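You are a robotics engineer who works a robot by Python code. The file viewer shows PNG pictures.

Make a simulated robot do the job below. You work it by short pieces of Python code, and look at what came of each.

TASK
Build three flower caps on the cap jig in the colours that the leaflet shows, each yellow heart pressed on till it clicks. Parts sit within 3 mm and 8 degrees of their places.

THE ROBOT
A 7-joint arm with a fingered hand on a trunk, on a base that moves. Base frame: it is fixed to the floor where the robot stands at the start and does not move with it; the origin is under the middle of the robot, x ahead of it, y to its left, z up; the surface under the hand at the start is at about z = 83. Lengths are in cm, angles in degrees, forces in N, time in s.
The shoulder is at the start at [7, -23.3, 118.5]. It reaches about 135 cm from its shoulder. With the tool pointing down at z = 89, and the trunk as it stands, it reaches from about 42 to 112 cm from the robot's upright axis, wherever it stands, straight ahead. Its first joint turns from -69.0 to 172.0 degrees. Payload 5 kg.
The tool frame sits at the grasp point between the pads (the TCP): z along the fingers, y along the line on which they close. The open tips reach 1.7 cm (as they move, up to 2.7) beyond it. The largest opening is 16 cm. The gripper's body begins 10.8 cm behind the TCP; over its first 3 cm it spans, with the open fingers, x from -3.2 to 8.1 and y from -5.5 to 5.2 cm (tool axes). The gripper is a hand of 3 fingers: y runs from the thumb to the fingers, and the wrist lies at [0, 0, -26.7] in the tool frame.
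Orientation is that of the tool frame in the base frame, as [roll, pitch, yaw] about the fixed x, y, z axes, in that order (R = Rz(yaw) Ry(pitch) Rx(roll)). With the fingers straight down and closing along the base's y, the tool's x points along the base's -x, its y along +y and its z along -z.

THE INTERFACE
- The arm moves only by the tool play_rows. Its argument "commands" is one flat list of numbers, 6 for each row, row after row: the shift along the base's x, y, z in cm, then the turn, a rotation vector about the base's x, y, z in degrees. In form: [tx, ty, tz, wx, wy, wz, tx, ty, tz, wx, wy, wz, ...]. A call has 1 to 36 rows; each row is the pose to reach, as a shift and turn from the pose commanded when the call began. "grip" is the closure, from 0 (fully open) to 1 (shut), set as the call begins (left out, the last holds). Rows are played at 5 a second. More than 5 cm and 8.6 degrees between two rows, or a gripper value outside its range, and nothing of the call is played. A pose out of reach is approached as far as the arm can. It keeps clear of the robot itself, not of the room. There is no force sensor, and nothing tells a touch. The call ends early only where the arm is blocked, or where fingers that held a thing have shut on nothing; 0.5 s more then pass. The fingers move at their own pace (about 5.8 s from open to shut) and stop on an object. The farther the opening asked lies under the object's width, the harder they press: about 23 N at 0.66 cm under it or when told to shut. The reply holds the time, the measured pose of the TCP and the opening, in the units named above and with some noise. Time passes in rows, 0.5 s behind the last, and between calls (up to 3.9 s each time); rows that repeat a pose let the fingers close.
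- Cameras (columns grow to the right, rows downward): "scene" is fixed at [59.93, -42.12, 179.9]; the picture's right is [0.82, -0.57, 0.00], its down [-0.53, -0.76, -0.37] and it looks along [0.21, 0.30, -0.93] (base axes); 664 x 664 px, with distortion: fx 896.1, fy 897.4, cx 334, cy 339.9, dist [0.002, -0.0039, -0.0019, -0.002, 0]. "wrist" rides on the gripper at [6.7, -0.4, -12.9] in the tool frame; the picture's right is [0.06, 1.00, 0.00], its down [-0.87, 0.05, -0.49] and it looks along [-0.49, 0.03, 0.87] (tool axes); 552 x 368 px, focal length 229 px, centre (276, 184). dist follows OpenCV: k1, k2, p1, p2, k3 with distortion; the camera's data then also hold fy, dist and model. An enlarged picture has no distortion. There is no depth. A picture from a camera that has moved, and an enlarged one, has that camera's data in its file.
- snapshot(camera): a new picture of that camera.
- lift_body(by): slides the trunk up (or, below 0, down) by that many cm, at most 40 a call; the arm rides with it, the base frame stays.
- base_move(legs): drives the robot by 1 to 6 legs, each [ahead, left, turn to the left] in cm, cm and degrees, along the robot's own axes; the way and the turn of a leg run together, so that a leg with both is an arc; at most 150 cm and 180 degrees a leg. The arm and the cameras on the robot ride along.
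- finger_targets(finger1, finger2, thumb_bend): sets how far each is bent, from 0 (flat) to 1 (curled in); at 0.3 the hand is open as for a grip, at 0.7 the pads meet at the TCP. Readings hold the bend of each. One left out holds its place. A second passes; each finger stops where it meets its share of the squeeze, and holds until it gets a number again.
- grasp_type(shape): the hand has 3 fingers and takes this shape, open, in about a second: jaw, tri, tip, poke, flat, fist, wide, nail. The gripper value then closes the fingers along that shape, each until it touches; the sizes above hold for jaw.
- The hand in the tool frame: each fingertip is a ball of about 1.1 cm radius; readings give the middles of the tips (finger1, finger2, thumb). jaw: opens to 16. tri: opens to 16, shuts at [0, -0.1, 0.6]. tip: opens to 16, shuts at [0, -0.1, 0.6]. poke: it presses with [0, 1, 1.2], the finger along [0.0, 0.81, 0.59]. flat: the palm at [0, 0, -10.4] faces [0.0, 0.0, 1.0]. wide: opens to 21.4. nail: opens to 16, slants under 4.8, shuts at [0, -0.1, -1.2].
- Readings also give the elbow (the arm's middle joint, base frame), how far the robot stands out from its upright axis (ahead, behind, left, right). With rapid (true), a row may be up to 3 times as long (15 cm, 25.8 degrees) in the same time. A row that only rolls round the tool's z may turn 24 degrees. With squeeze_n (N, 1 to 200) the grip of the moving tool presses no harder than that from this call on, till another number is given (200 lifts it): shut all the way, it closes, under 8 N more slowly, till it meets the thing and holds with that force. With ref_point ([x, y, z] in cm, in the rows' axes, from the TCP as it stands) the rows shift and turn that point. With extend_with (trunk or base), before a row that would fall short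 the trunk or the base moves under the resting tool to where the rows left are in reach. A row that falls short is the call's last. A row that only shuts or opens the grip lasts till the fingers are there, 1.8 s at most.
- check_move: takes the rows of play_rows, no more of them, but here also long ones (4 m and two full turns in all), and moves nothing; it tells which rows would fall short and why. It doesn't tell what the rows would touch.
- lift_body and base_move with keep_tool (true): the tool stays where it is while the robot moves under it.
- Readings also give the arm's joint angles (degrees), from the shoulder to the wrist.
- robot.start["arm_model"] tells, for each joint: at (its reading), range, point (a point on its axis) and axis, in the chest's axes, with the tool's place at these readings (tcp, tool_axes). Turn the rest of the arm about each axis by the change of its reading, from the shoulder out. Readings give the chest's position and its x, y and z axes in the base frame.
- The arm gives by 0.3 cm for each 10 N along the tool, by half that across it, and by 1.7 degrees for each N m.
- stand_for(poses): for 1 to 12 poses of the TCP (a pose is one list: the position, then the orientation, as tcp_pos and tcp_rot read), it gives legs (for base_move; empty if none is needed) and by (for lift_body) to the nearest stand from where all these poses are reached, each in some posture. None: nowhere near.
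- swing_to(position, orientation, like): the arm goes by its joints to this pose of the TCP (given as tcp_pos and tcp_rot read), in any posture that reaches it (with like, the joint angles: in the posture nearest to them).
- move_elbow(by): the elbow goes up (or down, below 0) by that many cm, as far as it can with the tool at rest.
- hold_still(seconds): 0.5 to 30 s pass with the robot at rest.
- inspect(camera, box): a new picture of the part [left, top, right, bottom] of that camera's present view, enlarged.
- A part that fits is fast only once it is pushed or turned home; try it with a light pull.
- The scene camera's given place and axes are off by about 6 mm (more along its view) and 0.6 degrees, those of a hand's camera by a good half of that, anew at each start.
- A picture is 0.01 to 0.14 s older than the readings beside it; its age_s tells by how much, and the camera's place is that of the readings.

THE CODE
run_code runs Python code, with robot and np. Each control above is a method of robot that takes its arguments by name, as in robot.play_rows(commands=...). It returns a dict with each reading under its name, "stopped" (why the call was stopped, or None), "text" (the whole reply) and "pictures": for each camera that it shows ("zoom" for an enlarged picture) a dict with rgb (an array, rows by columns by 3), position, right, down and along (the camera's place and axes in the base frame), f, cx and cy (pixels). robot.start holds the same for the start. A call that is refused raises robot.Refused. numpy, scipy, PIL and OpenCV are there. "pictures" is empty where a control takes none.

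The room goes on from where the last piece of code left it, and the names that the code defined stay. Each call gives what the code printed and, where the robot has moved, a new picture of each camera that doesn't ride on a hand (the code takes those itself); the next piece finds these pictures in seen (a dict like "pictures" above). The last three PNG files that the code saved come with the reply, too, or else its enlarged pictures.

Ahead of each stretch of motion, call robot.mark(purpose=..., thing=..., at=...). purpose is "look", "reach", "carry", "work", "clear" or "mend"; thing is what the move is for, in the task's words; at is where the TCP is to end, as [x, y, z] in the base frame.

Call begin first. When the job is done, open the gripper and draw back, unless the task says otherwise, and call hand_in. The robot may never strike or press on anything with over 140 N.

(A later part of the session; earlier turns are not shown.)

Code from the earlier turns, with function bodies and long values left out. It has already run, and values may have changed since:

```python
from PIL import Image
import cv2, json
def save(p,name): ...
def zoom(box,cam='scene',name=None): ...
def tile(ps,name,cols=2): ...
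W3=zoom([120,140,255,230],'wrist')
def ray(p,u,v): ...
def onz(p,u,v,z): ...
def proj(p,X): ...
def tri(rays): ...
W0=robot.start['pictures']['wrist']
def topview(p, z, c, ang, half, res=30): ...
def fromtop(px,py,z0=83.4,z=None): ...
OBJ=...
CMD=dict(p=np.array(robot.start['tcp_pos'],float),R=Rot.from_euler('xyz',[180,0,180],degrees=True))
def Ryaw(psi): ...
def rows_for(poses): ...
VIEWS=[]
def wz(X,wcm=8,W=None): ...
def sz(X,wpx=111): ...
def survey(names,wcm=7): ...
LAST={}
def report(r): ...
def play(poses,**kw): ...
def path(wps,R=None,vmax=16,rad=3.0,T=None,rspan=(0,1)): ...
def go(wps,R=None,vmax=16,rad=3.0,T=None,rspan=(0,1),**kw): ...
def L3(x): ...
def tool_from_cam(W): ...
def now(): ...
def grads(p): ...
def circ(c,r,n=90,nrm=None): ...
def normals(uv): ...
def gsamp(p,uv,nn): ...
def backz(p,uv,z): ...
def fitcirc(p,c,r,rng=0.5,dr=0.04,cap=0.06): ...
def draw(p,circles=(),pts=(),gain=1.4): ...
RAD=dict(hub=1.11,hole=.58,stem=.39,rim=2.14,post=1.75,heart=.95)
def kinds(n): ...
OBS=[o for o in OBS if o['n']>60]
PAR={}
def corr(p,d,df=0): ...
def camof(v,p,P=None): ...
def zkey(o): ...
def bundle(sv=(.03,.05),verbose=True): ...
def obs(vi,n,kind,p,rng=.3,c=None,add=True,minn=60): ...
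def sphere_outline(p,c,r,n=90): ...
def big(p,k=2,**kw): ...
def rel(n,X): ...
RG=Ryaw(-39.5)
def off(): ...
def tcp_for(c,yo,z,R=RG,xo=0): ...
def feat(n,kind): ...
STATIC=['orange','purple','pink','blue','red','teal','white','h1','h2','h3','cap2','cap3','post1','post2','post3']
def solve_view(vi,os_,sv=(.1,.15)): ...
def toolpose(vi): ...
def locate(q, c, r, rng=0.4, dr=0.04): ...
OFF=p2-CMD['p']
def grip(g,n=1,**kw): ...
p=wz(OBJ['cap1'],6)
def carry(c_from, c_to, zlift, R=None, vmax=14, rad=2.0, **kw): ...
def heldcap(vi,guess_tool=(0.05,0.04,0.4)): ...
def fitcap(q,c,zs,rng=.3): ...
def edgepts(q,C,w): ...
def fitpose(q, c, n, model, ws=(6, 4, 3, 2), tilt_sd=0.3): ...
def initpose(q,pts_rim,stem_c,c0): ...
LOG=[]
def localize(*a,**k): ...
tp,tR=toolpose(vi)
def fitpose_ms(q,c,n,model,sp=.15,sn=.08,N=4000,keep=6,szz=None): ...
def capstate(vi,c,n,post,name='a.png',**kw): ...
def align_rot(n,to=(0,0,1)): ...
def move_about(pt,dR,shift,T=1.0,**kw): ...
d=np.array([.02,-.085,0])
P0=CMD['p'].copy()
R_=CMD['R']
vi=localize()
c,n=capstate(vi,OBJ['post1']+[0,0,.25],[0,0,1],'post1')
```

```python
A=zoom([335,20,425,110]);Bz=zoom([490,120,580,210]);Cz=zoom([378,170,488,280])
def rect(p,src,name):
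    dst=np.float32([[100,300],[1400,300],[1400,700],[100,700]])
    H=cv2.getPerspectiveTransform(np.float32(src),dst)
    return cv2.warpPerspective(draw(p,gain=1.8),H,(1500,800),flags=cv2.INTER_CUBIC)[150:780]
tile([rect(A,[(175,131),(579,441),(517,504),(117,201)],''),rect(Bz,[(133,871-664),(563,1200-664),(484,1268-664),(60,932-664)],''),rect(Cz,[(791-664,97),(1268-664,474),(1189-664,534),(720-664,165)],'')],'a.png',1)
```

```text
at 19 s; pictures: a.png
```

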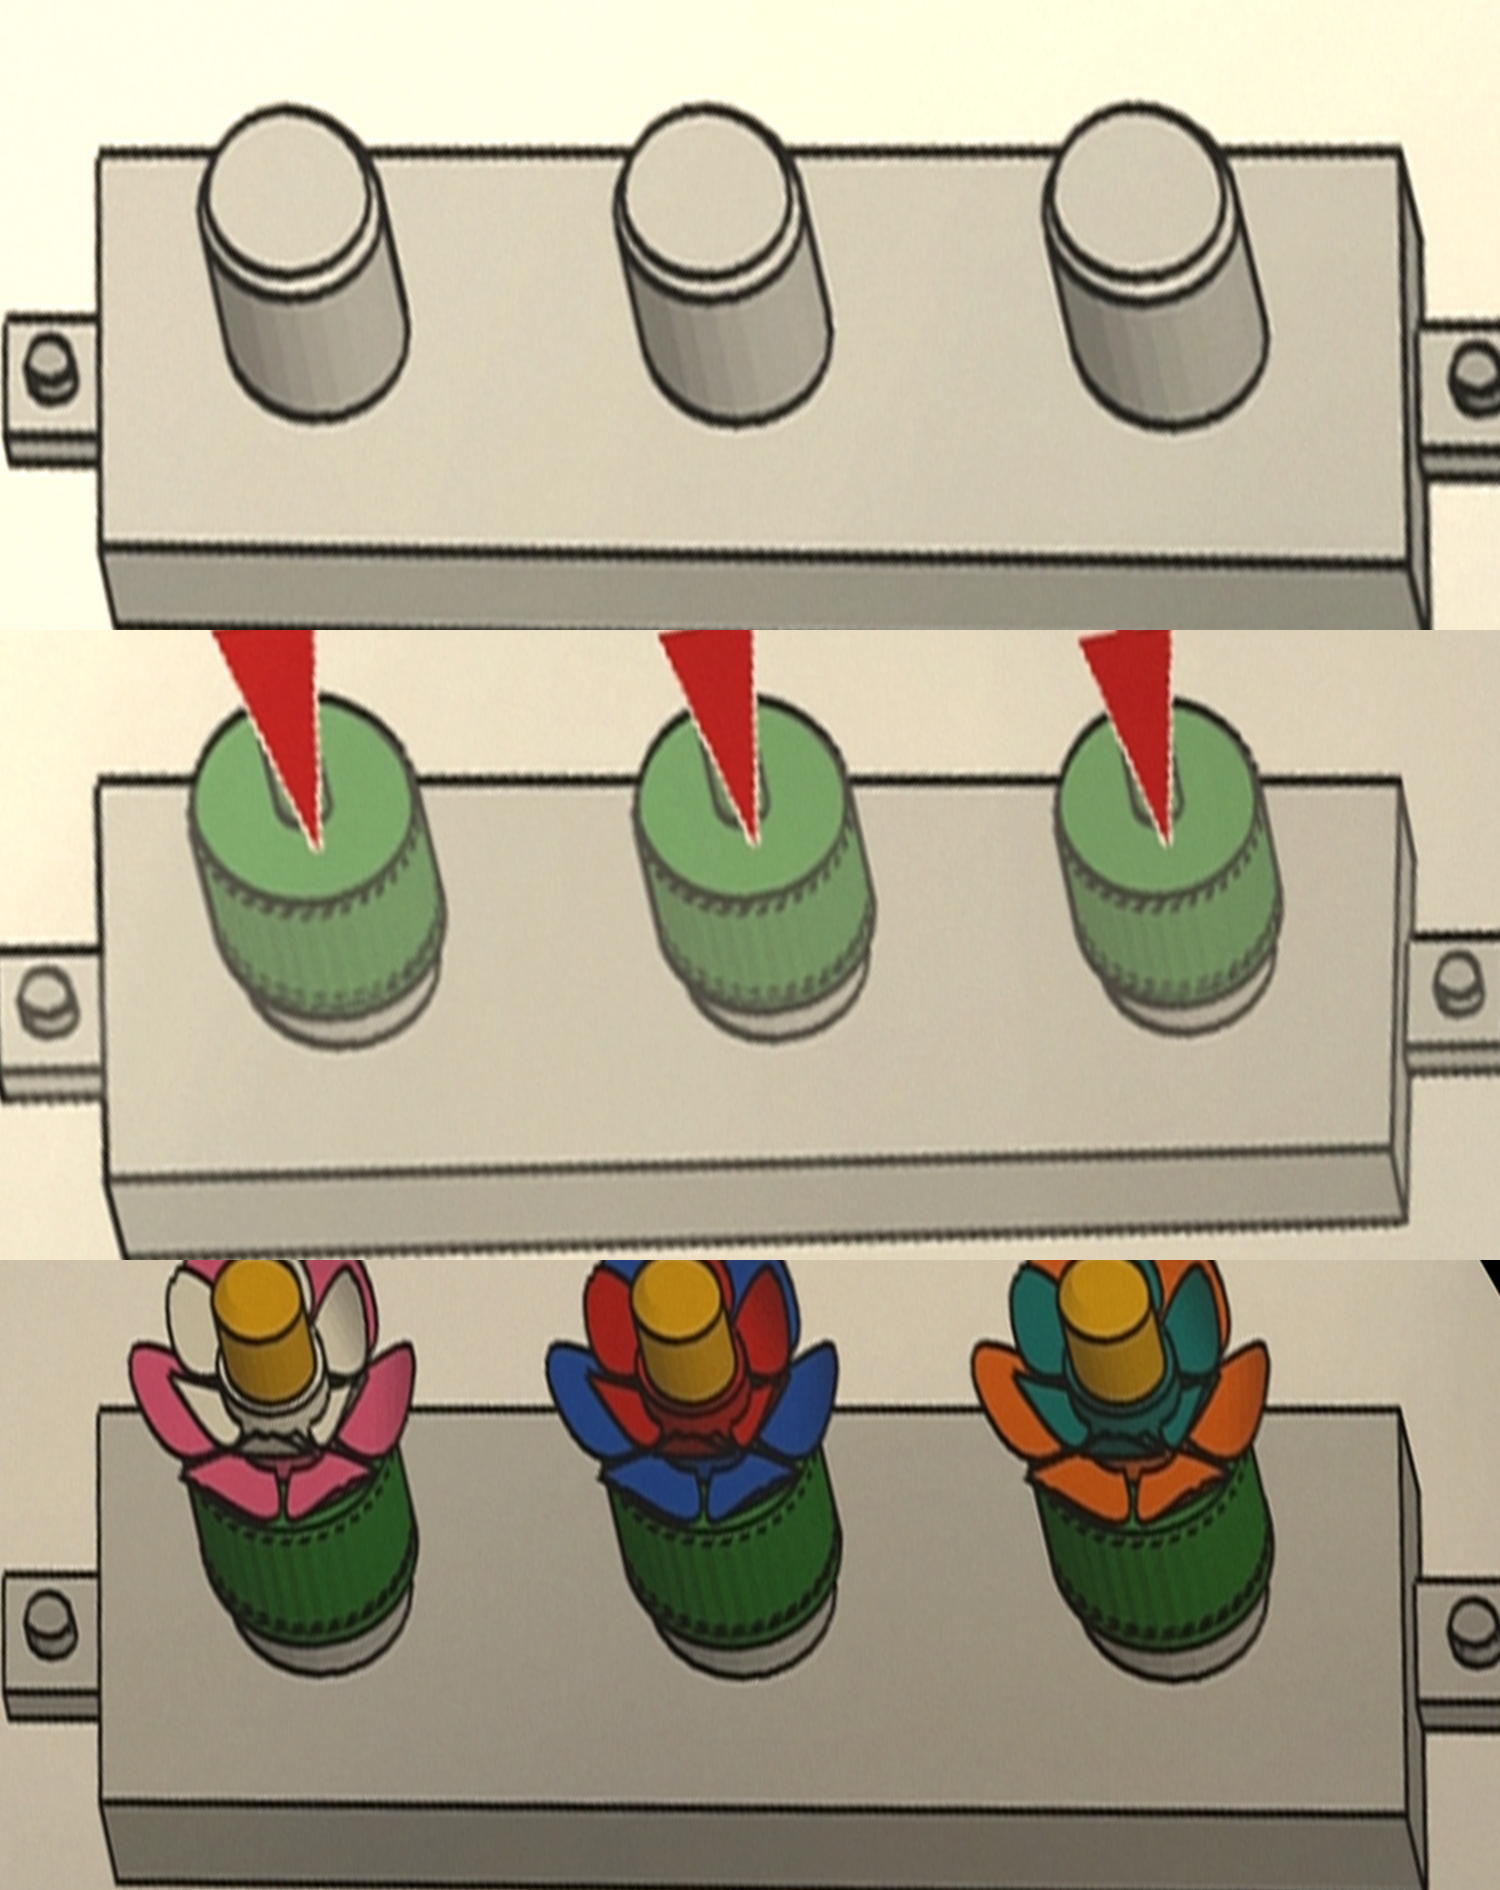

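```python
robot.mark(purpose='clear',thing='green cap 1',at=L3(CMD['p']+OFF))
r=go([CMD['p']+[0,0,.4]],vmax=2,T=.6,grip=.706)
vi=localize()
c,n=capstate(vi,OBJ['post1']+[0,0,.45],[0,0,1],'post1',szz=.3)
```

```text
t 20.3 stopped None tcp [60.89, -5.39, 86.54] err [-0.231  0.156  0.507] roterr [ 0.117 -0.121  0.175] 
 open 4.47 bend [0.58, 0.61, 0.59] tips [[1.43, 3.38, 0.63], [-1.55, 2.92, 0.47], [0.05, -3.38, 0.5]] 
 q [111.3, 30.6, -114.0, 117.9, -62.9, 21.6, 126.7] elbow [54.13, -48.96, 135.35] chest [0.48, -0.41, 118.43]
view 14 d [ 0.017  0.087  0.053 -0.071 -0.     0.024] [('orange', 'hub', 0.3), ('cap2', 'stem', 0.3), ('cap2', 'rim', 0.4), ('post2', 'post', 0.3)]
 tool [61.031 -5.267 86.401] OFF [-0.09   0.279  0.367] rot [ 0.15  -0.129  0.016]
top [-0.031 -0.012  0.313] axis [-0.002  0.006  1.   ] 0.38 377 bottom [-0.028 -0.022 -1.367] in tool [0.217 0.055 0.169] [ 0.239 -0.009 -0.971]
at 20 s; pictures: scene, a.png
```

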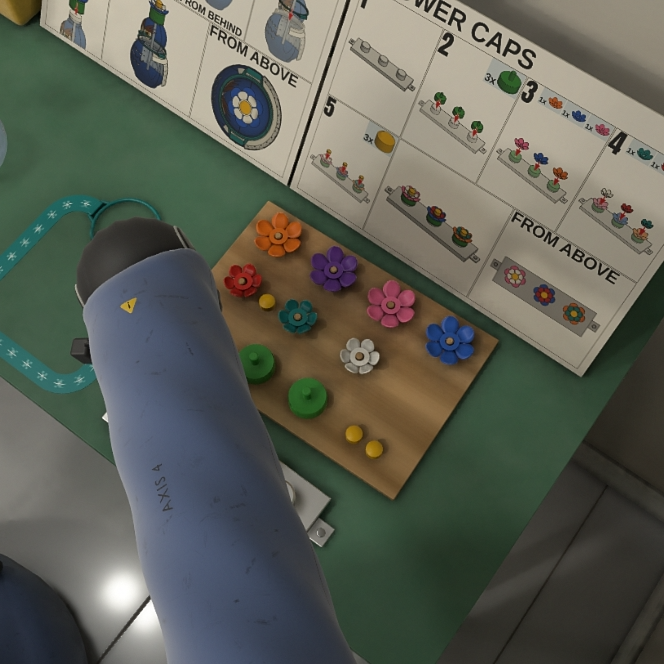

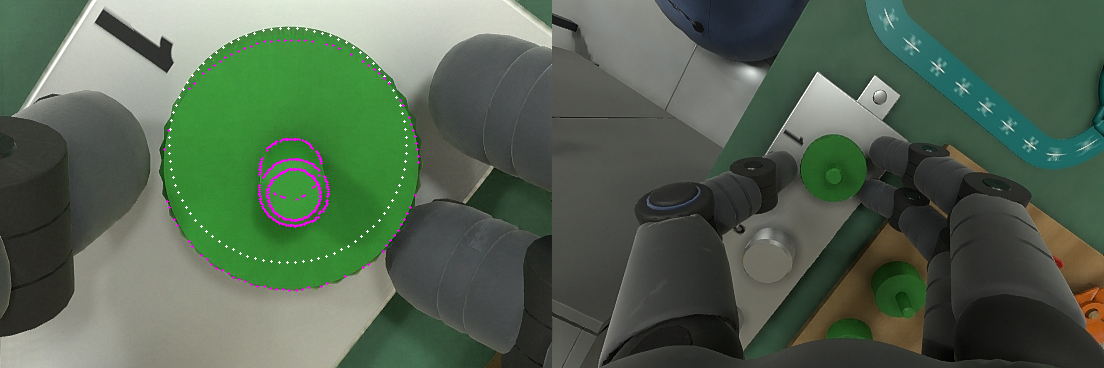

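```python
import os,glob
fs=sorted(glob.glob('*zoom*'))
print(fs[22:34])
tp0,tR0=toolpose(0)
TW=tp0+tR0.apply(np.array([[1.5,9.05,.62],[-1.5,9.05,.62],[0,-9.2,.5]]))
def sub(W,box,rgb):
    k=552/(box[2]-box[0]);p=dict(W);p.pop('_g',None);p.update(f=W['f']*k,cx=(276-box[0])*k,cy=(184-box[1])*k,rgb=rgb);return p
def up(p,k):
    q=dict(p);q.pop('_g',None);q.update(f=p['f']*k,cx=p['cx']*k,cy=p['cy']*k,rgb=cv2.resize(np.asarray(p['rgb']),None,fx=k,fy=k,interpolation=cv2.INTER_CUBIC));return q
ims=[]
for f,box in (('027_zoom.png',[40,130,220,250]),('028_zoom.png',[370,130,550,250])):
    p=up(camof(0,sub(W0,box,np.array(Image.open(f).convert('RGB')))),2.5)
    ims.append(draw(p,[sphere_outline(p,t,1.1) for t in TW],gain=2.0))
tile(ims,'a.png',1)
tp,tR=toolpose(vi);TW=tp+tR.apply(np.array(LAST['fingertips']));print(TW)
p=up(camof(vi,wz(TW[1]+[1,1,0],7)),2);tile([draw(p,[sphere_outline(p,t,1.1) for t in TW],gain=2.0)],'b.png',1)
```

```text
[]
Traceback (most recent call last):
  File "code32", line 13, in <module>
    p=up(camof(0,sub(W0,box,np.array(Image.open(f).convert('RGB')))),2.5)
                                     ~~~~~~~~~~^^^
FileNotFoundError: [Errno 2] No such file or directory: '027_zoom.png'
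at 20 s; pictures: none, as the robot has not moved
```

```python
p=up(camof(0,VIEWS[0]['W']),8)
TW=tp0+tR0.apply(np.array([[1.5,9.05,.62],[-1.5,9.05,.62],[0,-9.2,.5]]))
im=draw(p,[sphere_outline(p,t,1.1) for t in TW],gain=2.0)
p3=camof(0,W3);p3.pop('_g',None)
tile([im[130*8:210*8,95*8:175*8],im[130*8:210*8,380*8:460*8],draw(p3,[sphere_outline(p3,TW[2],1.1)],gain=2)],'a.png',3)
tp,tR=toolpose(vi);TW=tp+tR.apply(np.array(LAST['fingertips']));print(TW)
p=up(camof(vi,wz(TW[1]+[1,1,0],7)),2);tile([draw(p,[sphere_outline(p,t,1.1) for t in TW],gain=2.0)],'b.png',1)
```

```text
[[61.984 -1.681 86.078]
 [63.957 -3.904 85.544]
 [58.756 -7.779 85.971]]
at 20 s; pictures: a.png, b.png
```

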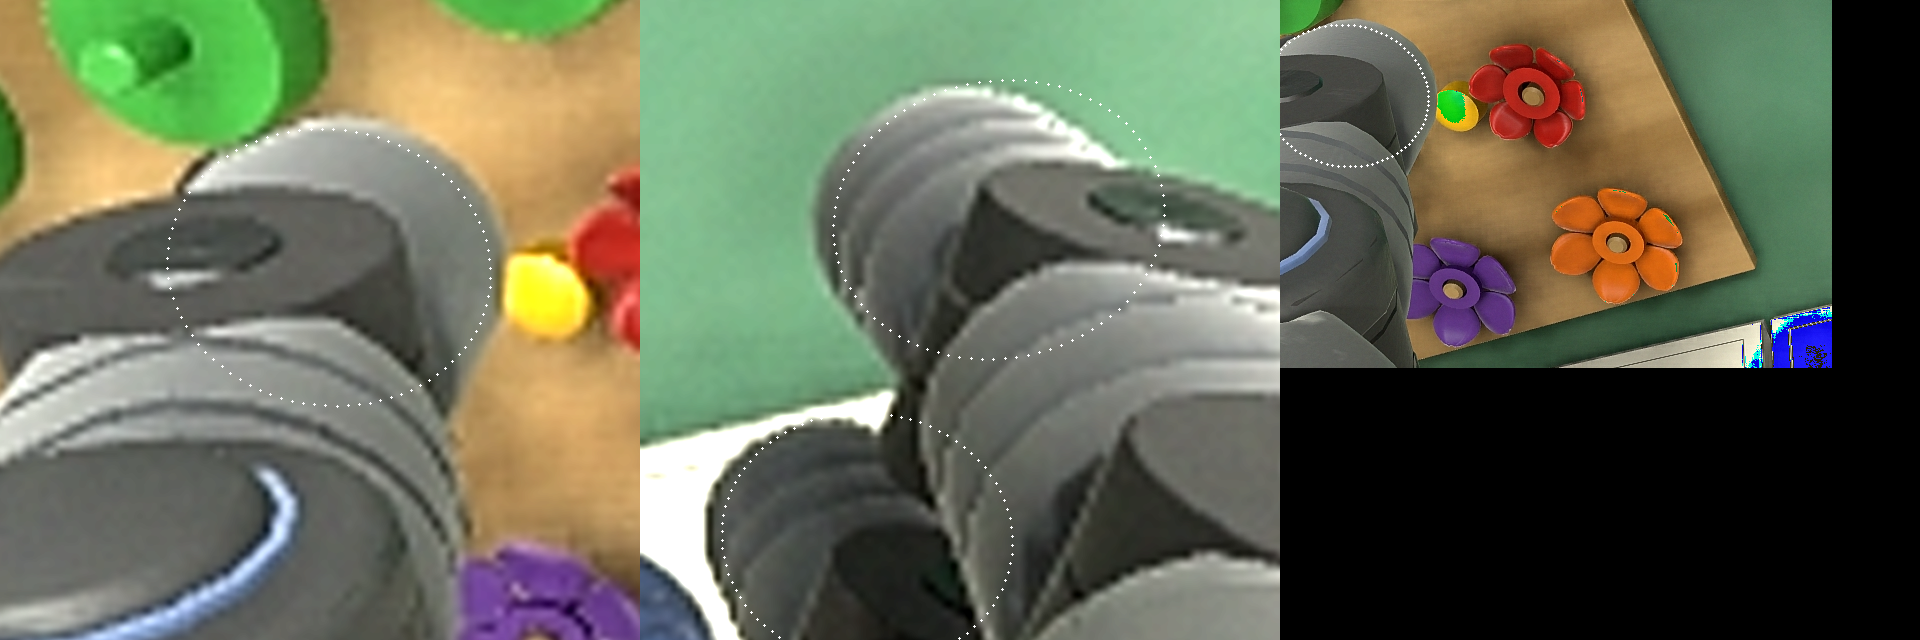

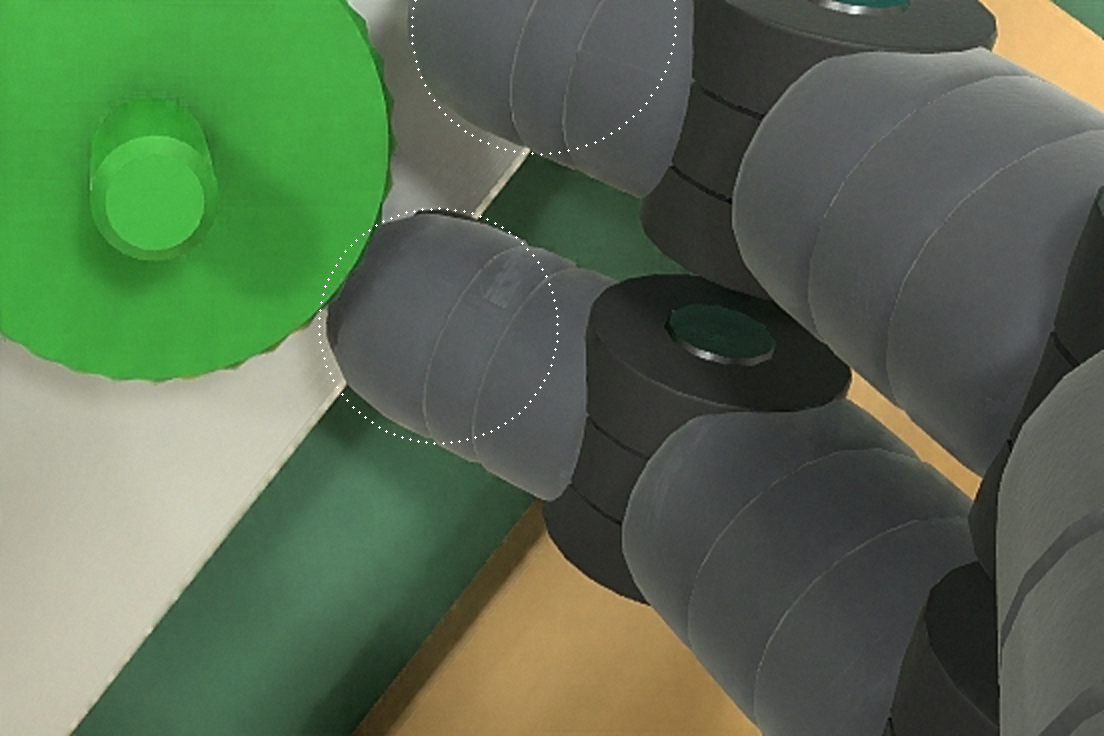

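```python
import inspect as _i
PRM={'wrist':np.array([-.3,0.05,-.45,0,0,0])}
def bundle(sv=(.08,.1),verbose=True):
    P=PAR;pri={'wrist':np.array([.08,.06,.06]+[.3]*3),'scene':np.array([.6,.6,1.2,.6,.6,.6]),'fw':np.array([.003]),'fs':np.array([.004])}
    keys=list(pri)
    for o in OBS:
        ks={('xy',o['name']):o['c'][:2].copy(),zkey(o):o['c'][2:].copy(),('r',o['kind']):np.array([o['r']])}
        if o['v']!='s': ks[('v',o['v'])]=np.zeros(6);pri[('v',o['v'])]=np.array([sv[0]]*3+[sv[1]]*3)
        for k,x in ks.items():
            P.setdefault(k,x)
            if k not in keys: keys.append(k)
    idx={};i=0
    for k in keys: idx[k]=slice(i,i+len(P[k]));i+=len(P[k])
    def one(o,Q):
        q=camof(o['v'],o['p'],Q);z=Q[zkey(o)][0];c=np.r_[Q[('xy',o['name'])],z]
        X=backz(q,o['E'][::2],z);sc=q['f']/np.linalg.norm(c-q['position'])
        return (np.linalg.norm(X[:,:2]-c[:2],axis=1)-Q[('r',o['kind'])][0])*sc/1.5
    x=np.concatenate([P[k] for k in keys])
    for it in range(5):
        Q={k:x[idx[k]] for k in keys};H=np.zeros((len(x),len(x)));g=np.zeros(len(x))
        for k,s in pri.items():
            ii=np.arange(len(x))[idx[k]];H[ii,ii]+=1/s**2;g[ii]+=(x[ii]-PRM.get(k,0))/s**2
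        for o in OBS:
            ks=[('xy',o['name']),zkey(o),('r',o['kind'])]+(['scene','fs'] if o['v']=='s' else ['wrist','fw',('v',o['v'])])
            ii=np.concatenate([np.arange(len(x))[idx[k]] for k in ks]);r0=one(o,Q);J=np.zeros((len(r0),len(ii)))
            for j,a in enumerate(ii):
                x[a]+=1e-5;J[:,j]=(one(o,Q)-r0)/1e-5;x[a]-=1e-5
            o['rms']=1.5*np.sqrt(np.mean(r0**2));w=1/(1+(o['rms']/1.5)**2)*(.2 if o['kind'] in('heart','rim') else 1)
            H[np.ix_(ii,ii)]+=w*J.T@J;g[ii]+=w*J.T@r0
        x=x-np.linalg.solve(H+1e-6*np.eye(len(x)),g)
    sd=np.sqrt(np.diag(np.linalg.inv(H)))
    for k in keys:
        P[k]=x[idx[k]].copy()
        if verbose: print(k,P[k])
    print('bad',[(o['v'],o['name'],o['kind'],round(o['rms'],2)) for o in OBS if o['rms']>.8],'median',np.median([o['rms'] for o in OBS]))
    for o in OBS:
        RAD[o['kind']]=P[('r',o['kind'])][0]
        if o['kind']!='stem' or '@' in o['name']: OBJ[o['name']]=np.r_[P[('xy',o['name'])],P[zkey(o)]]
OBS[:]=[o for o in OBS if o['rms']<.65]
bundle()
CAPM=[(0,RAD['rim']),(1.737,RAD['stem']),(1.62,.5),(0,.5)]
for v in range(len(VIEWS)):
    p,R=toolpose(v);print(v,p,p-VIEWS[v]['cmd']['p'],(R*VIEWS[v]['cmd']['R'].inv()).as_rotvec(degrees=True))
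OFF=toolpose(vi)[0]-CMD['p']
q=camof(1,VIEWS[1]['z']['post2'])
for dz in (2.0,2.1):
    f=fitcirc(q,OBJ['post2']-[0,0,dz],1.875,.1,.005);print(dz,f['c']-OBJ['post2'],f['r'],f['n'])
c,n=capstate(vi,OBJ['post1']+[0,0,.3],[0,0,1],'post1')
```

```text
wrist [-0.287  0.083 -0.398 -0.03   0.187 -0.069]
scene [-0.516 -0.418 -0.088  0.519 -0.3   -0.661]
fw [0.]
fs [0.]
('xy', 'orange') [83.536  5.333]
('z', 'hub') [85.423]
('r', 'hub') [1.104]
('xy', 'purple') [86.455 -2.14 ]
('xy', 'pink') [89.385 -9.629]
('xy', 'blue') [ 92.292 -17.099]
('xy', 'red') [76.66   2.557]
('z', 'hubS') [85.419]
('xy', 'teal') [79.634 -4.801]
('xy', 'white') [ 82.741 -12.834]
('xy', 'h1') [77.899 -0.856]
('z', 'heart') [84.86]
('r', 'heart') [0.923]
('xy', 'h2') [ 77.174 -19.766]
('xy', 'h3') [ 78.01  -22.431]
('xy', 'cap2') [72.611 -6.676]
('z', 'stem') [87.301]
('r', 'stem') [0.379]
('z', 'rim') [85.564]
('r', 'rim') [2.087]
('xy', 'cap3') [ 75.238 -13.408]
('xy', 'post2') [ 63.543 -13.039]
('z', 'post') [86.315]
('r', 'post') [1.677]
('xy', 'post3') [ 66.337 -21.103]
('v', 0) [ 0.076  0.021 -0.042 -0.05   0.026  0.026]
('xy', 'cap1') [69.987  0.052]
('xy', 'post1') [60.749 -4.983]
('v', 1) [ 0.008 -0.005  0.045  0.051 -0.036 -0.026]
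('v', 2) [-0.122 -0.036  0.017 -0.069 -0.017  0.019]
('v', 3) [-0.037  0.102  0.018 -0.019 -0.1    0.05 ]
('v', 4) [ 0.036 -0.002  0.003 -0.058  0.032 -0.031]
('v', 5) [ 0.016  0.037 -0.054  0.028  0.058 -0.013]
('v', 6) [ 0.081  0.109 -0.021  0.02   0.055  0.006]
('v', 7) [ 0.095  0.106 -0.017  0.012  0.026 -0.004]
('v', 8) [-0.088 -0.012  0.066  0.027 -0.056  0.025]
('v', 9) [-0.098 -0.029  0.123  0.019  0.029  0.035]
('v', 10) [-0.012 -0.071 -0.072 -0.009  0.043  0.001]
('v', 11) [-0.009 -0.071 -0.072 -0.012  0.037  0.001]
('v', 12) [ 0.058 -0.052  0.003  0.015 -0.012 -0.015]
('v', 13) [ 0.061 -0.067  0.015  0.046 -0.033 -0.096]
('v', 14) [-0.054  0.03   0.081 -0.004 -0.031  0.013]
bad [] median 0.34327906436644007
0 [ 67.273  17.436 106.094] [-0.067  0.186  0.204] [ 0.139 -0.047 -0.01 ]
1 [70.318 -0.659 91.797] [-0.158  0.251  0.397] [-0.141 -0.194  0.007]
2 [70.048 -0.24  85.624] [-0.08   0.134  0.519] [ 0.206 -0.317  0.028]
3 [70.095 -0.247 85.592] [-0.033  0.126  0.487] [ 0.    -0.181  0.028]
4 [60.698 -5.131 88.203] [-0.227  0.16   0.187] [-0.035 -0.146  0.   ]
5 [60.953 -5.146 88.207] [-0.168  0.19   0.19 ] [-0.016 -0.107  0.007]
6 [60.845 -5.2   86.708] [-0.22   0.17   0.312] [-0.016 -0.156 -0.002]
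7 [60.808 -5.166 86.731] [-0.256  0.204  0.335] [-0.014 -0.13   0.023]
8 [60.732 -5.169 86.812] [-0.191  0.121  0.415] [-0.012 -0.136  0.015]
9 [61.065 -5.431 87.217] [-0.155  0.082  0.234] [-0.246 -0.14   0.081]
10 [60.909 -5.223 87.076] [-0.222  0.203  0.392] [-0.279 -0.179  0.091]
11 [60.91  -5.222 87.075] [-0.221  0.204  0.392] [-0.285 -0.178  0.089]
12 [61.014 -5.312 86.636] [-0.137  0.199  0.202] [-0.248 -0.154  0.077]
13 [61.031 -5.296 86.39 ] [-0.09   0.25   0.757] [ 0.31  -0.334  0.071]
14 [60.934 -5.293 86.354] [-0.187  0.253  0.321] [ 0.163 -0.056  0.017]
2.0 [ 0.005 -0.001 -2.   ] 1.8796820031082793 61
2.1 [-0.    -0.079 -2.1  ] 1.8891440176497691 60
top [-0.032 -0.002  0.353] axis [-0.004  0.002  1.   ] 0.28 384 bottom [-0.025 -0.006 -1.327] in tool [ 0.427  0.096 -0.221] [ 0.24  -0.015 -0.971]
at 20 s; pictures: a.png
```

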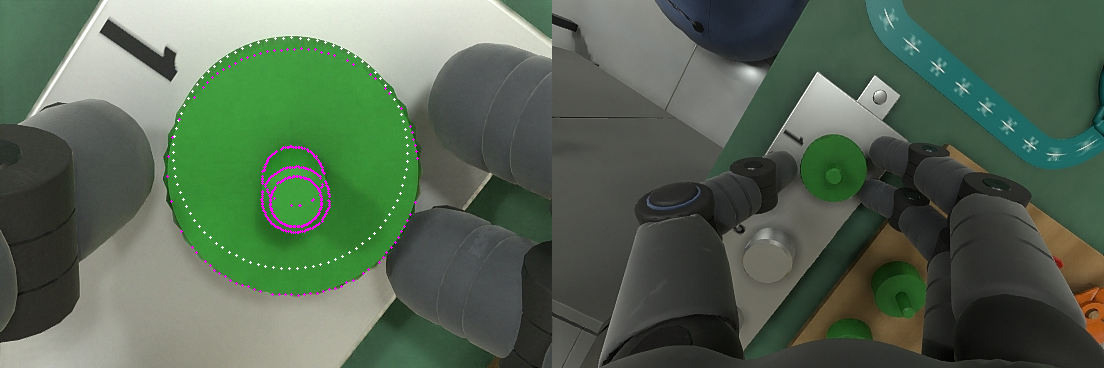

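```python
OFF0=np.array([-.17,.19,.22])
T=tcp_for(OBJ['cap2'],.1,85.82,xo=.05)
robot.mark(purpose='reach',thing='green cap 2',at=L3(T))
def upto(p,z): return np.array([p[0],p[1],z])
r=go([upto(CMD['p'],92.0),upto(T-OFF0,92.0),T-OFF0],RG,vmax=14,rad=2.2,rspan=(.15,.7))
STATIC.remove('post1')
vi=localize();tp,tR=toolpose(vi);print('cap in tool',tR.inv().apply(OBJ['cap2']-tp))
STATIC.remove('cap2')
c,n=capstate(vi,OBJ['post1']+[0,0,.3],[0,0,1],'post1')
```

```text
t 23.3 stopped None tcp [72.56, -6.9, 85.83] err [-0.196  0.075  0.23 ] roterr [ 0.204  0.091 -0.   ] 
 open 4.63 bend [0.58, 0.58, 0.58] tips [[1.43, 3.38, 0.63], [-1.52, 3.4, 0.63], [-0.04, -3.49, 0.47]] 
 q [113.6, 24.4, -118.6, 108.1, -66.0, 14.5, 120.9] elbow [55.99, -43.61, 137.47] chest [0.65, -0.41, 118.38]
 drop red hub 6.9
view 15 d [-0.008  0.014  0.145 -0.047  0.004  0.015] [('orange', 'hub', 0.3), ('pink', 'hub', 0.3), ('white', 'hub', 0.4), ('h2', 'heart', 0.4), ('cap2', 'stem', 0.3), ('cap2', 'rim', 0.5), ('cap3', 'stem', 0.4), ('cap3', 'rim', 0.4), ('post2', 'post', 0.3), ('post3', 'post', 0.4)]
 tool [72.594 -6.93  85.905] OFF [-0.163  0.046  0.305] rot [ 0.255 -0.117  0.012]
cap in tool [0.147 0.205 0.342]
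Traceback (most recent call last):
  File "code35", line 10, in <module>
    c,n=capstate(vi,OBJ['post1']+[0,0,.3],[0,0,1],'post1')
        ~~~~~~~~^^^^^^^^^^^^^^^^^^^^^^^^^^^^^^^^^^^^^^^^^^
  File "code24", line 24, in capstate
    q=camof(vi,wz(c,6))
  File "code10", line 13, in camof
    return corr(p,P['wrist']+P.get(('v',v),0),P['fw'][0])
  File "code10", line 5, in corr
    Rc=np.array([p['right'],p['down'],p['along']]).T
                 ~^^^^^^^^^
TypeError: 'NoneType' object is not subscriptable
at 23 s; pictures: scene, 338_zoom.png, 339_zoom.png, 340_zoom.png
```

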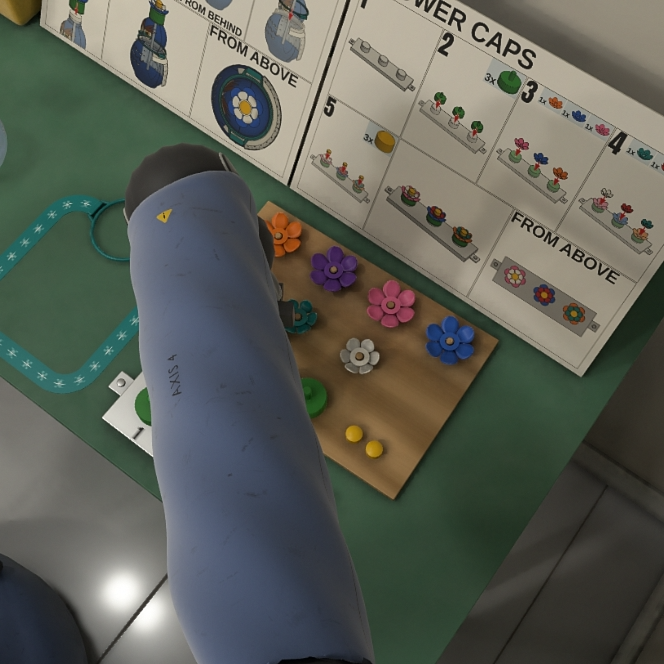

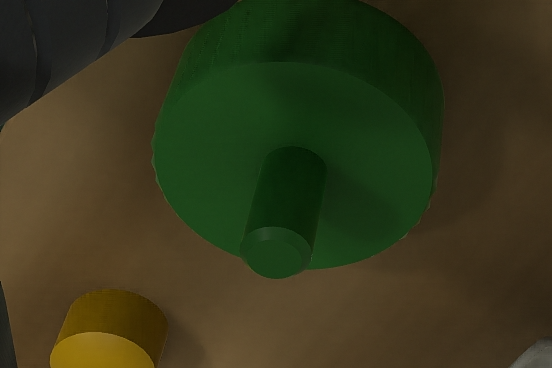

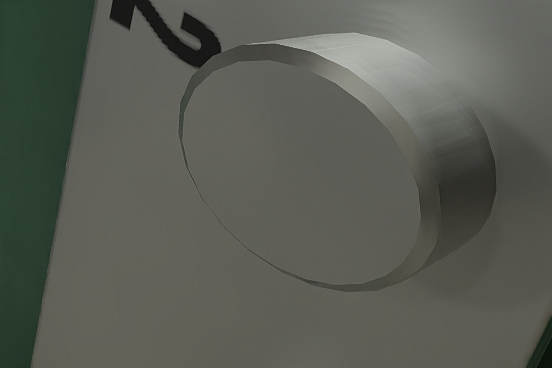

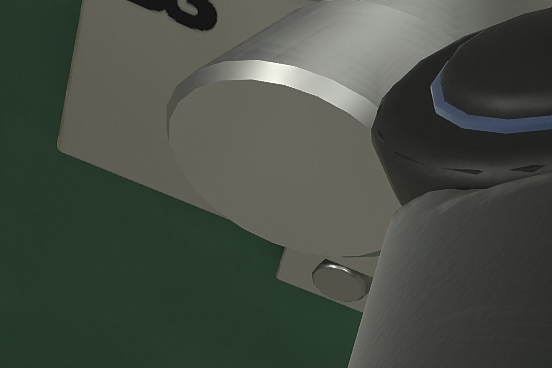

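```python
r=grip(1,squeeze_n=10)
vi=localize()
c,n=capstate(vi,OBJ['cap2'],[0,0,1],'cap2')
assert 3.3<LAST['opening']<4
robot.mark(purpose='carry',thing='green cap 2',at=L3(OBJ['post2']+[0,0,.65]))
def carry(c_from,c_to,zlift,R=None,vmax=13,rad=2.0,off_end=None,**kw):
    R=CMD['R'] if R is None else R;oe=OFF0 if off_end is None else np.array(off_end)
    tp=CMD['p']+OFF;o=(R*CMD['R'].inv()).apply(np.array(c_from)-tp)
    end=np.array(c_to)-o-oe
    a=CMD['p']+[0,0,zlift-c_from[2]];b=end+[0,0,zlift-c_to[2]]
    P=path([a,b,end+[0,0,.2]],R,vmax=vmax,rad=rad,rspan=(.2,.8))
    return play(P+[(end+[0,0,.07],R),(end,R)],**kw)
bot=c-1.68*n
r=carry(bot,OBJ['post2']+[0,0,.35],88.3,R=align_rot(n)*CMD['R'])
STATIC.remove('post2')
vi=localize()
c,n=capstate(vi,OBJ['post2']+[0,0,2.03],[0,0,1],'post2')
```

```text
t 24.6 stopped None tcp [72.54, -6.9, 85.85] err [-0.216  0.075  0.25 ] roterr [ 0.204  0.091 -0.   ] 
 open 3.52 bend [0.61, 0.62, 0.61] tips [[1.58, 2.84, 0.61], [-1.47, 2.82, 0.57], [-0.06, -2.91, 0.49]] 
 q [113.6, 24.4, -118.5, 108.1, -66.0, 14.5, 120.9] elbow [55.99, -43.61, 137.47] chest [0.64, -0.4, 118.38]
 drop red hub 6.0
view 16 d [-0.011  0.015  0.146 -0.046  0.016  0.019] [('orange', 'hub', 0.3), ('pink', 'hub', 0.3), ('white', 'hub', 0.3), ('h2', 'heart', 0.4), ('cap3', 'stem', 0.4), ('cap3', 'rim', 0.3), ('post2', 'post', 0.3), ('post3', 'post', 0.3)]
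 tool [72.57  -6.925 85.924] OFF [-0.187  0.05   0.324] rot [ 0.284 -0.141  0.026]
top [-0.081 -0.003  0.063] axis [0.004 0.007 1.   ] 0.46 389 bottom [-0.088 -0.015 -1.617] in tool [0.186 0.163 0.299] [ 0.002  0.013 -1.   ]
t 27.4 stopped None tcp [63.51, -13.36, 88.66] err [-0.24   0.117  0.239] roterr [ 0.139 -0.054  0.1  ] 
 open 3.52 bend [0.61, 0.62, 0.61] tips [[1.58, 2.84, 0.61], [-1.47, 2.82, 0.57], [-0.06, -2.91, 0.49]] 
 q [117.6, 33.7, -117.8, 122.8, -67.8, 12.6, 125.5] elbow [51.02, -51.6, 139.55] chest [0.56, -0.48, 118.47]
 drop red hub 3.9
view 17 d [-0.063  0.041  0.043 -0.039 -0.055 -0.046] [('h1', 'heart', 0.3), ('h2', 'heart', 0.8), ('h3', 'heart', 0.8), ('cap3', 'stem', 0.4), ('post3', 'post', 0.4)]
 tool [ 63.578 -13.302  88.61 ] OFF [-0.172  0.175  0.188] rot [ 0.032 -0.121  0.011]
top [-0.005 -0.015  2.   ] axis [0.001 0.004 1.   ] 0.25 382 bottom [-0.007 -0.023  0.32 ] in tool [0.188 0.162 0.296] [ 0.002  0.014 -1.   ]
at 27 s; pictures: scene, a.png
```

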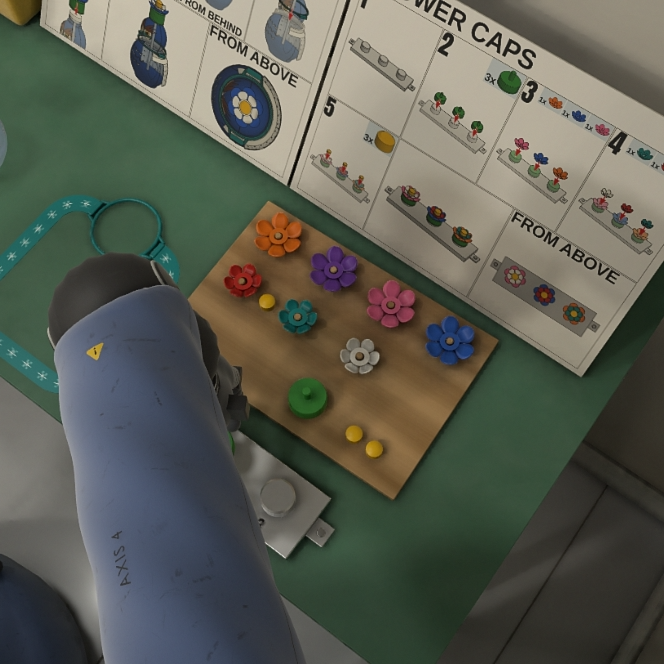

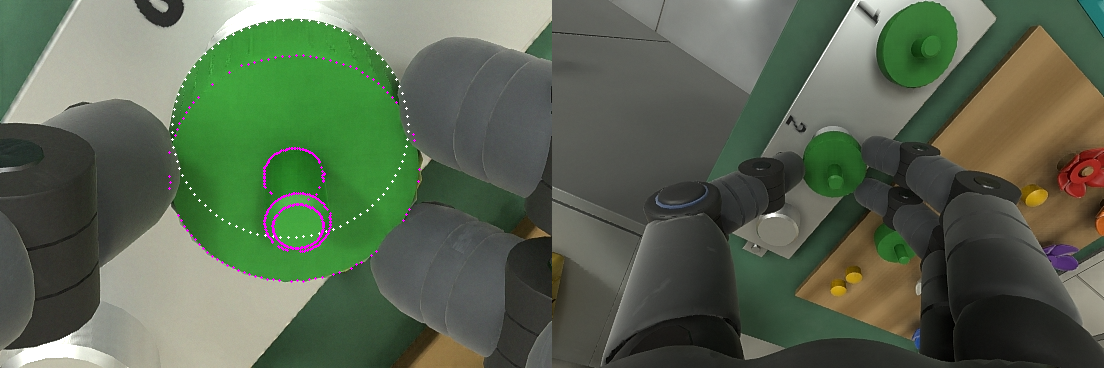

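```python
STATIC.remove('red')
c1,n1=capstate(vi,OBJ['post1']+[0,0,.3],[0,0,1],'post1','b.png')
d=OBJ['post2']-(c-1.68*n);d[2]=0
r=go([CMD['p']+d+[0,0,-.2],CMD['p']+d+[0,0,-1.0]],vmax=1.6)
vi=localize()
c,n=capstate(vi,OBJ['post2']+[0,0,1.1],[0,0,1],'post2',szz=.25)
```

```text
top [-0.034 -0.021  0.322] axis [-0.006 -0.001  1.   ] 0.35 412 bottom [-0.024 -0.019 -1.358] in tool [7.487 4.564 2.014] [ 0.004  0.005 -1.   ]
t 28.9 stopped None tcp [63.45, -13.21, 87.65] err [-0.307  0.244  0.229] roterr [0.062 0.01  0.1  ] 
 open 3.52 bend [0.61, 0.62, 0.61] tips [[1.58, 2.84, 0.61], [-1.47, 2.82, 0.57], [-0.06, -2.91, 0.49]] 
 q [116.8, 33.6, -118.0, 122.6, -67.5, 11.7, 125.5] elbow [51.29, -51.9, 138.71] chest [0.55, -0.47, 118.47]
view 18 d [-0.032 -0.025  0.044 -0.029 -0.011  0.031] [('h1', 'heart', 0.3), ('h2', 'heart', 0.5), ('h3', 'heart', 0.9), ('cap3', 'stem', 0.3), ('post3', 'post', 0.4)]
 tool [ 63.63  -13.235  87.653] OFF [-0.126  0.219  0.232] rot [ 0.027 -0.082  0.008]
top [0.05 0.05 1.04] axis [0.002 0.004 1.   ] 0.24 387 bottom [ 0.046  0.044 -0.64 ] in tool [0.185 0.162 0.3  ] [ 0.001  0.013 -1.   ]
at 29 s; pictures: scene, b.png, a.png
```

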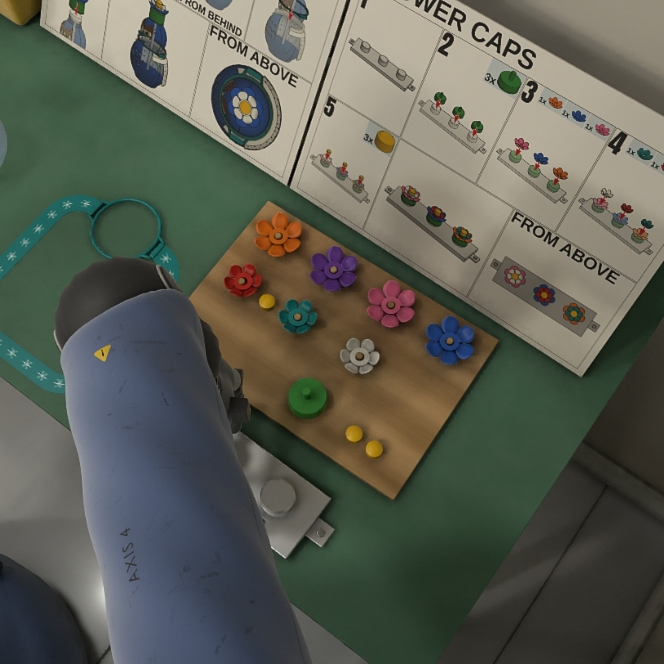

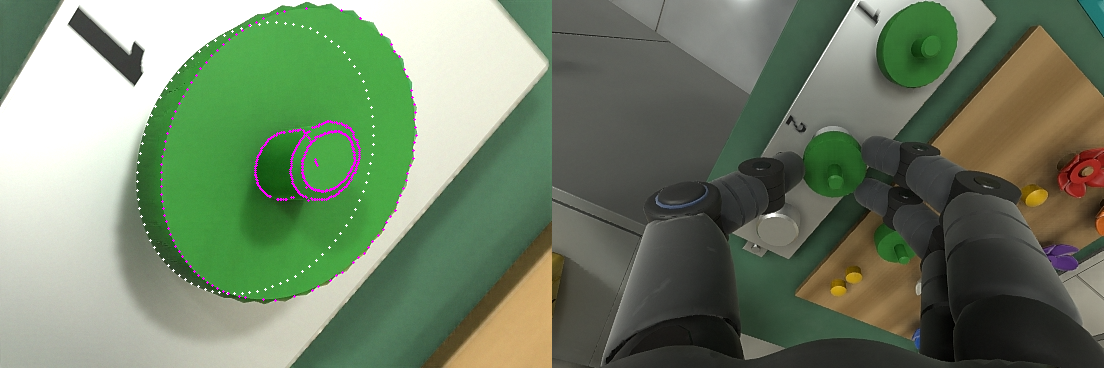

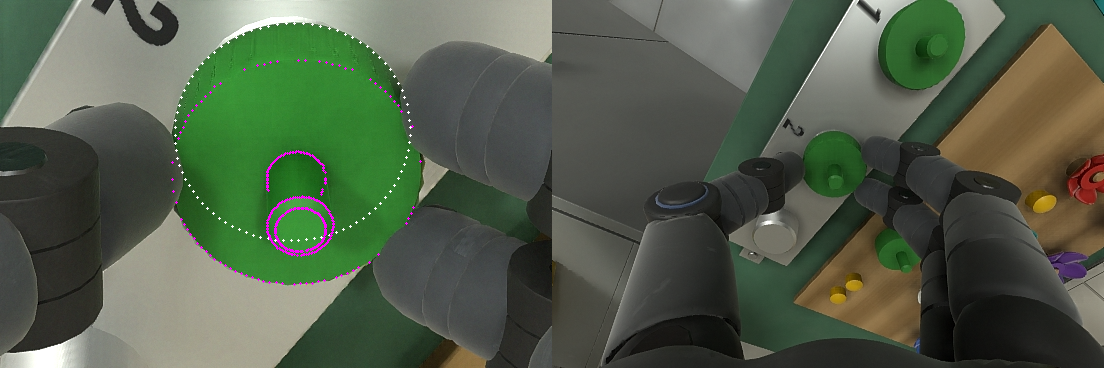

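```python
r=go([CMD['p']+[-.035,-.035,-.72]],vmax=2)
robot.mark(purpose='clear',thing='green cap 2',at=L3(CMD['p']+OFF))
r=grip(.706)
vi=localize()
c2,n2=capstate(vi,OBJ['post2']+[0,0,.3],[0,0,1],'post2','b.png')
assert c2[2]-OBJ['post2'][2]<.42
T=tcp_for(OBJ['cap3'],.14,85.85,xo=.14)
robot.mark(purpose='reach',thing='green cap 3',at=L3(T))
O=np.array([-.16,.1,.28])
r=go([upto(CMD['p'],91.7),upto(T-O,91.7),T-O],RG,vmax=14,rad=2.2)
vi=localize();tp,tR=toolpose(vi);print('cap in tool',tR.inv().apply(OBJ['cap3']-tp))
STATIC.remove('cap3');save(VIEWS[vi]['W'],'a.png')
```

```text
t 29.7 stopped None tcp [63.65, -13.33, 87.12] err [-0.072  0.159  0.419] roterr [0.062 0.01  0.1  ] 
 open 3.52 bend [0.61, 0.62, 0.61] tips [[1.58, 2.84, 0.61], [-1.47, 2.82, 0.57], [-0.06, -2.91, 0.49]] 
 q [116.9, 33.4, -118.9, 122.6, -66.7, 11.3, 125.4] elbow [51.55, -51.69, 138.73] chest [0.54, -0.45, 118.43]
t 30.9 stopped None tcp [63.6, -13.33, 87.09] err [-0.122  0.159  0.389] roterr [ 0.139 -0.054  0.1  ] 
 open 4.64 bend [0.58, 0.58, 0.58] tips [[1.44, 3.4, 0.61], [-1.45, 3.41, 0.71], [0.03, -3.48, 0.56]] 
 q [116.9, 33.4, -118.9, 122.7, -66.7, 11.2, 125.5] elbow [51.55, -51.69, 138.73] chest [0.54, -0.45, 118.43]
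view 19 d [-0.062 -0.019  0.058 -0.107 -0.029 -0.037] [('h1', 'heart', 0.3), ('h2', 'heart', 0.6), ('h3', 'heart', 0.9), ('cap3', 'stem', 0.4), ('cap3', 'rim', 0.5), ('post3', 'post', 0.4)]
 tool [ 63.604 -13.353  86.963] OFF [-0.118  0.136  0.262] rot [ 0.038 -0.086  0.004]
top [ 0.028 -0.058  0.328] axis [-0.002  0.001  1.   ] 0.13 390 bottom [ 0.031 -0.06  -1.352] in tool [0.188 0.174 0.321] [ 0.003  0.009 -1.   ]
t 33.6 stopped None tcp [75.29, -13.56, 85.95] err [-0.126  0.145  0.38 ] roterr [ 0.218 -0.05  -0.   ] 
 open 4.66 bend [0.58, 0.58, 0.58] tips [[1.44, 3.4, 0.61], [-1.45, 3.41, 0.71], [0.03, -3.48, 0.56]] 
 q [114.1, 29.1, -120.9, 106.0, -66.3, 14.8, 113.8] elbow [54.12, -47.85, 137.57] chest [0.53, -0.4, 118.51]
view 20 d [-0.052  0.035  0.065 -0.068  0.022 -0.058] [('purple', 'hub', 0.2), ('blue', 'hub', 0.3), ('teal', 'hub', 0.2), ('white', 'hub', 0.4), ('h1', 'heart', 0.2), ('h2', 'heart', 0.3), ('h3', 'heart', 0.4), ('cap3', 'stem', 0.3), ('cap3', 'rim', 0.4), ('post3', 'post', 0.3)]
 tool [ 75.372 -13.496  85.87 ] OFF [-0.044  0.209  0.3  ] rot [ 0.246 -0.169  0.005]
cap in tool [ 0.16  -0.019  0.306]
at 34 s; pictures: scene, b.png, a.png
```

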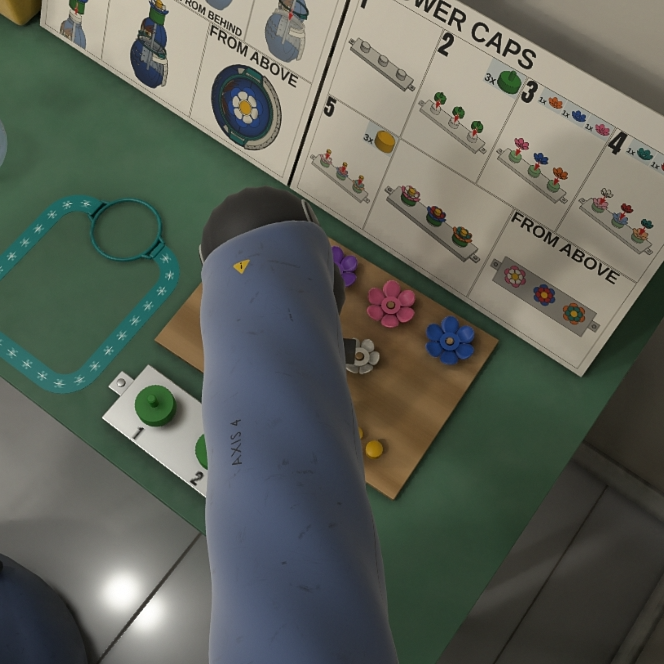

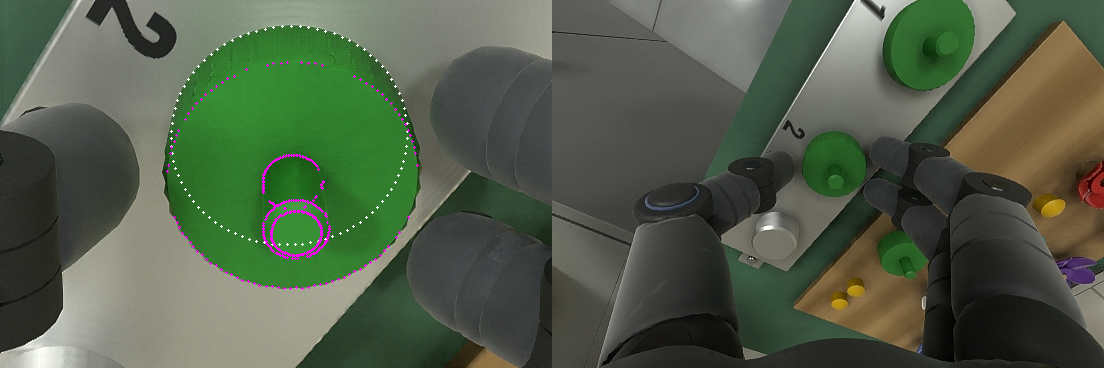

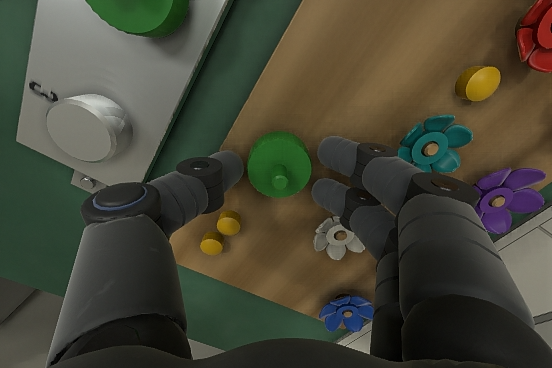

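```python
def zkey(o):
    n=o['name']
    if '@' in n: return ('z',n,o['kind'])
    return ('z',o['kind']+('S' if n in('red','teal','white') else 'J' if n[:4]=='capJ' else ''))
OBJ['capJ1']=c1;OBJ['capJ2']=c2;STATIC+=['capJ1','capJ2']
r=grip(1,squeeze_n=10)
vi=localize()
c,n=capstate(vi,OBJ['cap3'],[0,0,1],'cap3')
assert 3.3<LAST['opening']<4 and n[2]>.998
robot.mark(purpose='carry',thing='green cap 3',at=L3(OBJ['post3']+[0,0,.65]))
bot=c-1.68*n
r=carry(bot,OBJ['post3']+[0,0,.3],88.3,R=align_rot(n)*CMD['R'],off_end=[-.13,.19,.21])
STATIC.remove('post3')
vi=localize()
c,n=capstate(vi,OBJ['post3']+[0,0,2.0],[0,0,1],'post3')
```

```text
t 34.8 stopped None tcp [75.3, -13.59, 85.93] err [-0.116  0.115  0.36 ] roterr [ 0.295 -0.114 -0.   ] 
 open 3.62 bend [0.61, 0.62, 0.61] tips [[1.56, 2.84, 0.67], [-1.49, 2.68, 0.6], [-0.01, -2.85, 0.43]] 
 q [114.1, 29.1, -121.0, 106.0, -66.3, 14.7, 113.8] elbow [54.12, -47.85, 137.57] chest [0.51, -0.39, 118.51]
view 21 d [-0.052  0.036  0.062 -0.074  0.043 -0.053] [('purple', 'hub', 0.2), ('blue', 'hub', 0.3), ('teal', 'hub', 0.3), ('white', 'hub', 0.5), ('h1', 'heart', 0.2), ('h2', 'heart', 0.4), ('h3', 'heart', 0.4), ('post3', 'post', 0.3)]
 tool [ 75.379 -13.527  85.858] OFF [-0.038  0.178  0.288] rot [ 0.281 -0.245  0.007]
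top [0.091 0.165 0.1  ] axis [-0.     0.023  1.   ] 1.33 398 bottom [ 0.091  0.126 -1.579] in tool [0.22  0.186 0.195] [ 0.015  0.024 -1.   ]
t 37.5 stopped None tcp [66.16, -21.49, 88.53] err [-0.358  0.091  0.257] roterr [ 0.093 -0.025  0.091] 
 open 3.58 bend [0.61, 0.62, 0.61] tips [[1.56, 2.84, 0.67], [-1.49, 2.68, 0.6], [-0.01, -2.85, 0.43]] 
 q [119.4, 41.2, -121.7, 120.1, -68.0, 13.3, 114.9] elbow [46.55, -57.85, 138.31] chest [0.39, -0.41, 118.46]
view 22 d [-0.086 -0.071 -0.07  -0.075 -0.127 -0.075] [('pink', 'hub', 0.3), ('teal', 'hub', 0.2), ('h3', 'heart', 0.7), ('capJ2', 'stem', 0.3), ('capJ2', 'rim', 0.5)]
 tool [ 66.226 -21.518  88.569] OFF [-0.292  0.063  0.296] rot [ 0.109 -0.096  0.04 ]
top [-0.176 -0.126  2.093] axis [-0.003  0.005  1.   ] 0.3 393 bottom [-0.171 -0.134  0.413] in tool [0.231 0.179 0.167] [ 0.02   0.022 -1.   ]
at 38 s; pictures: scene, a.png
```

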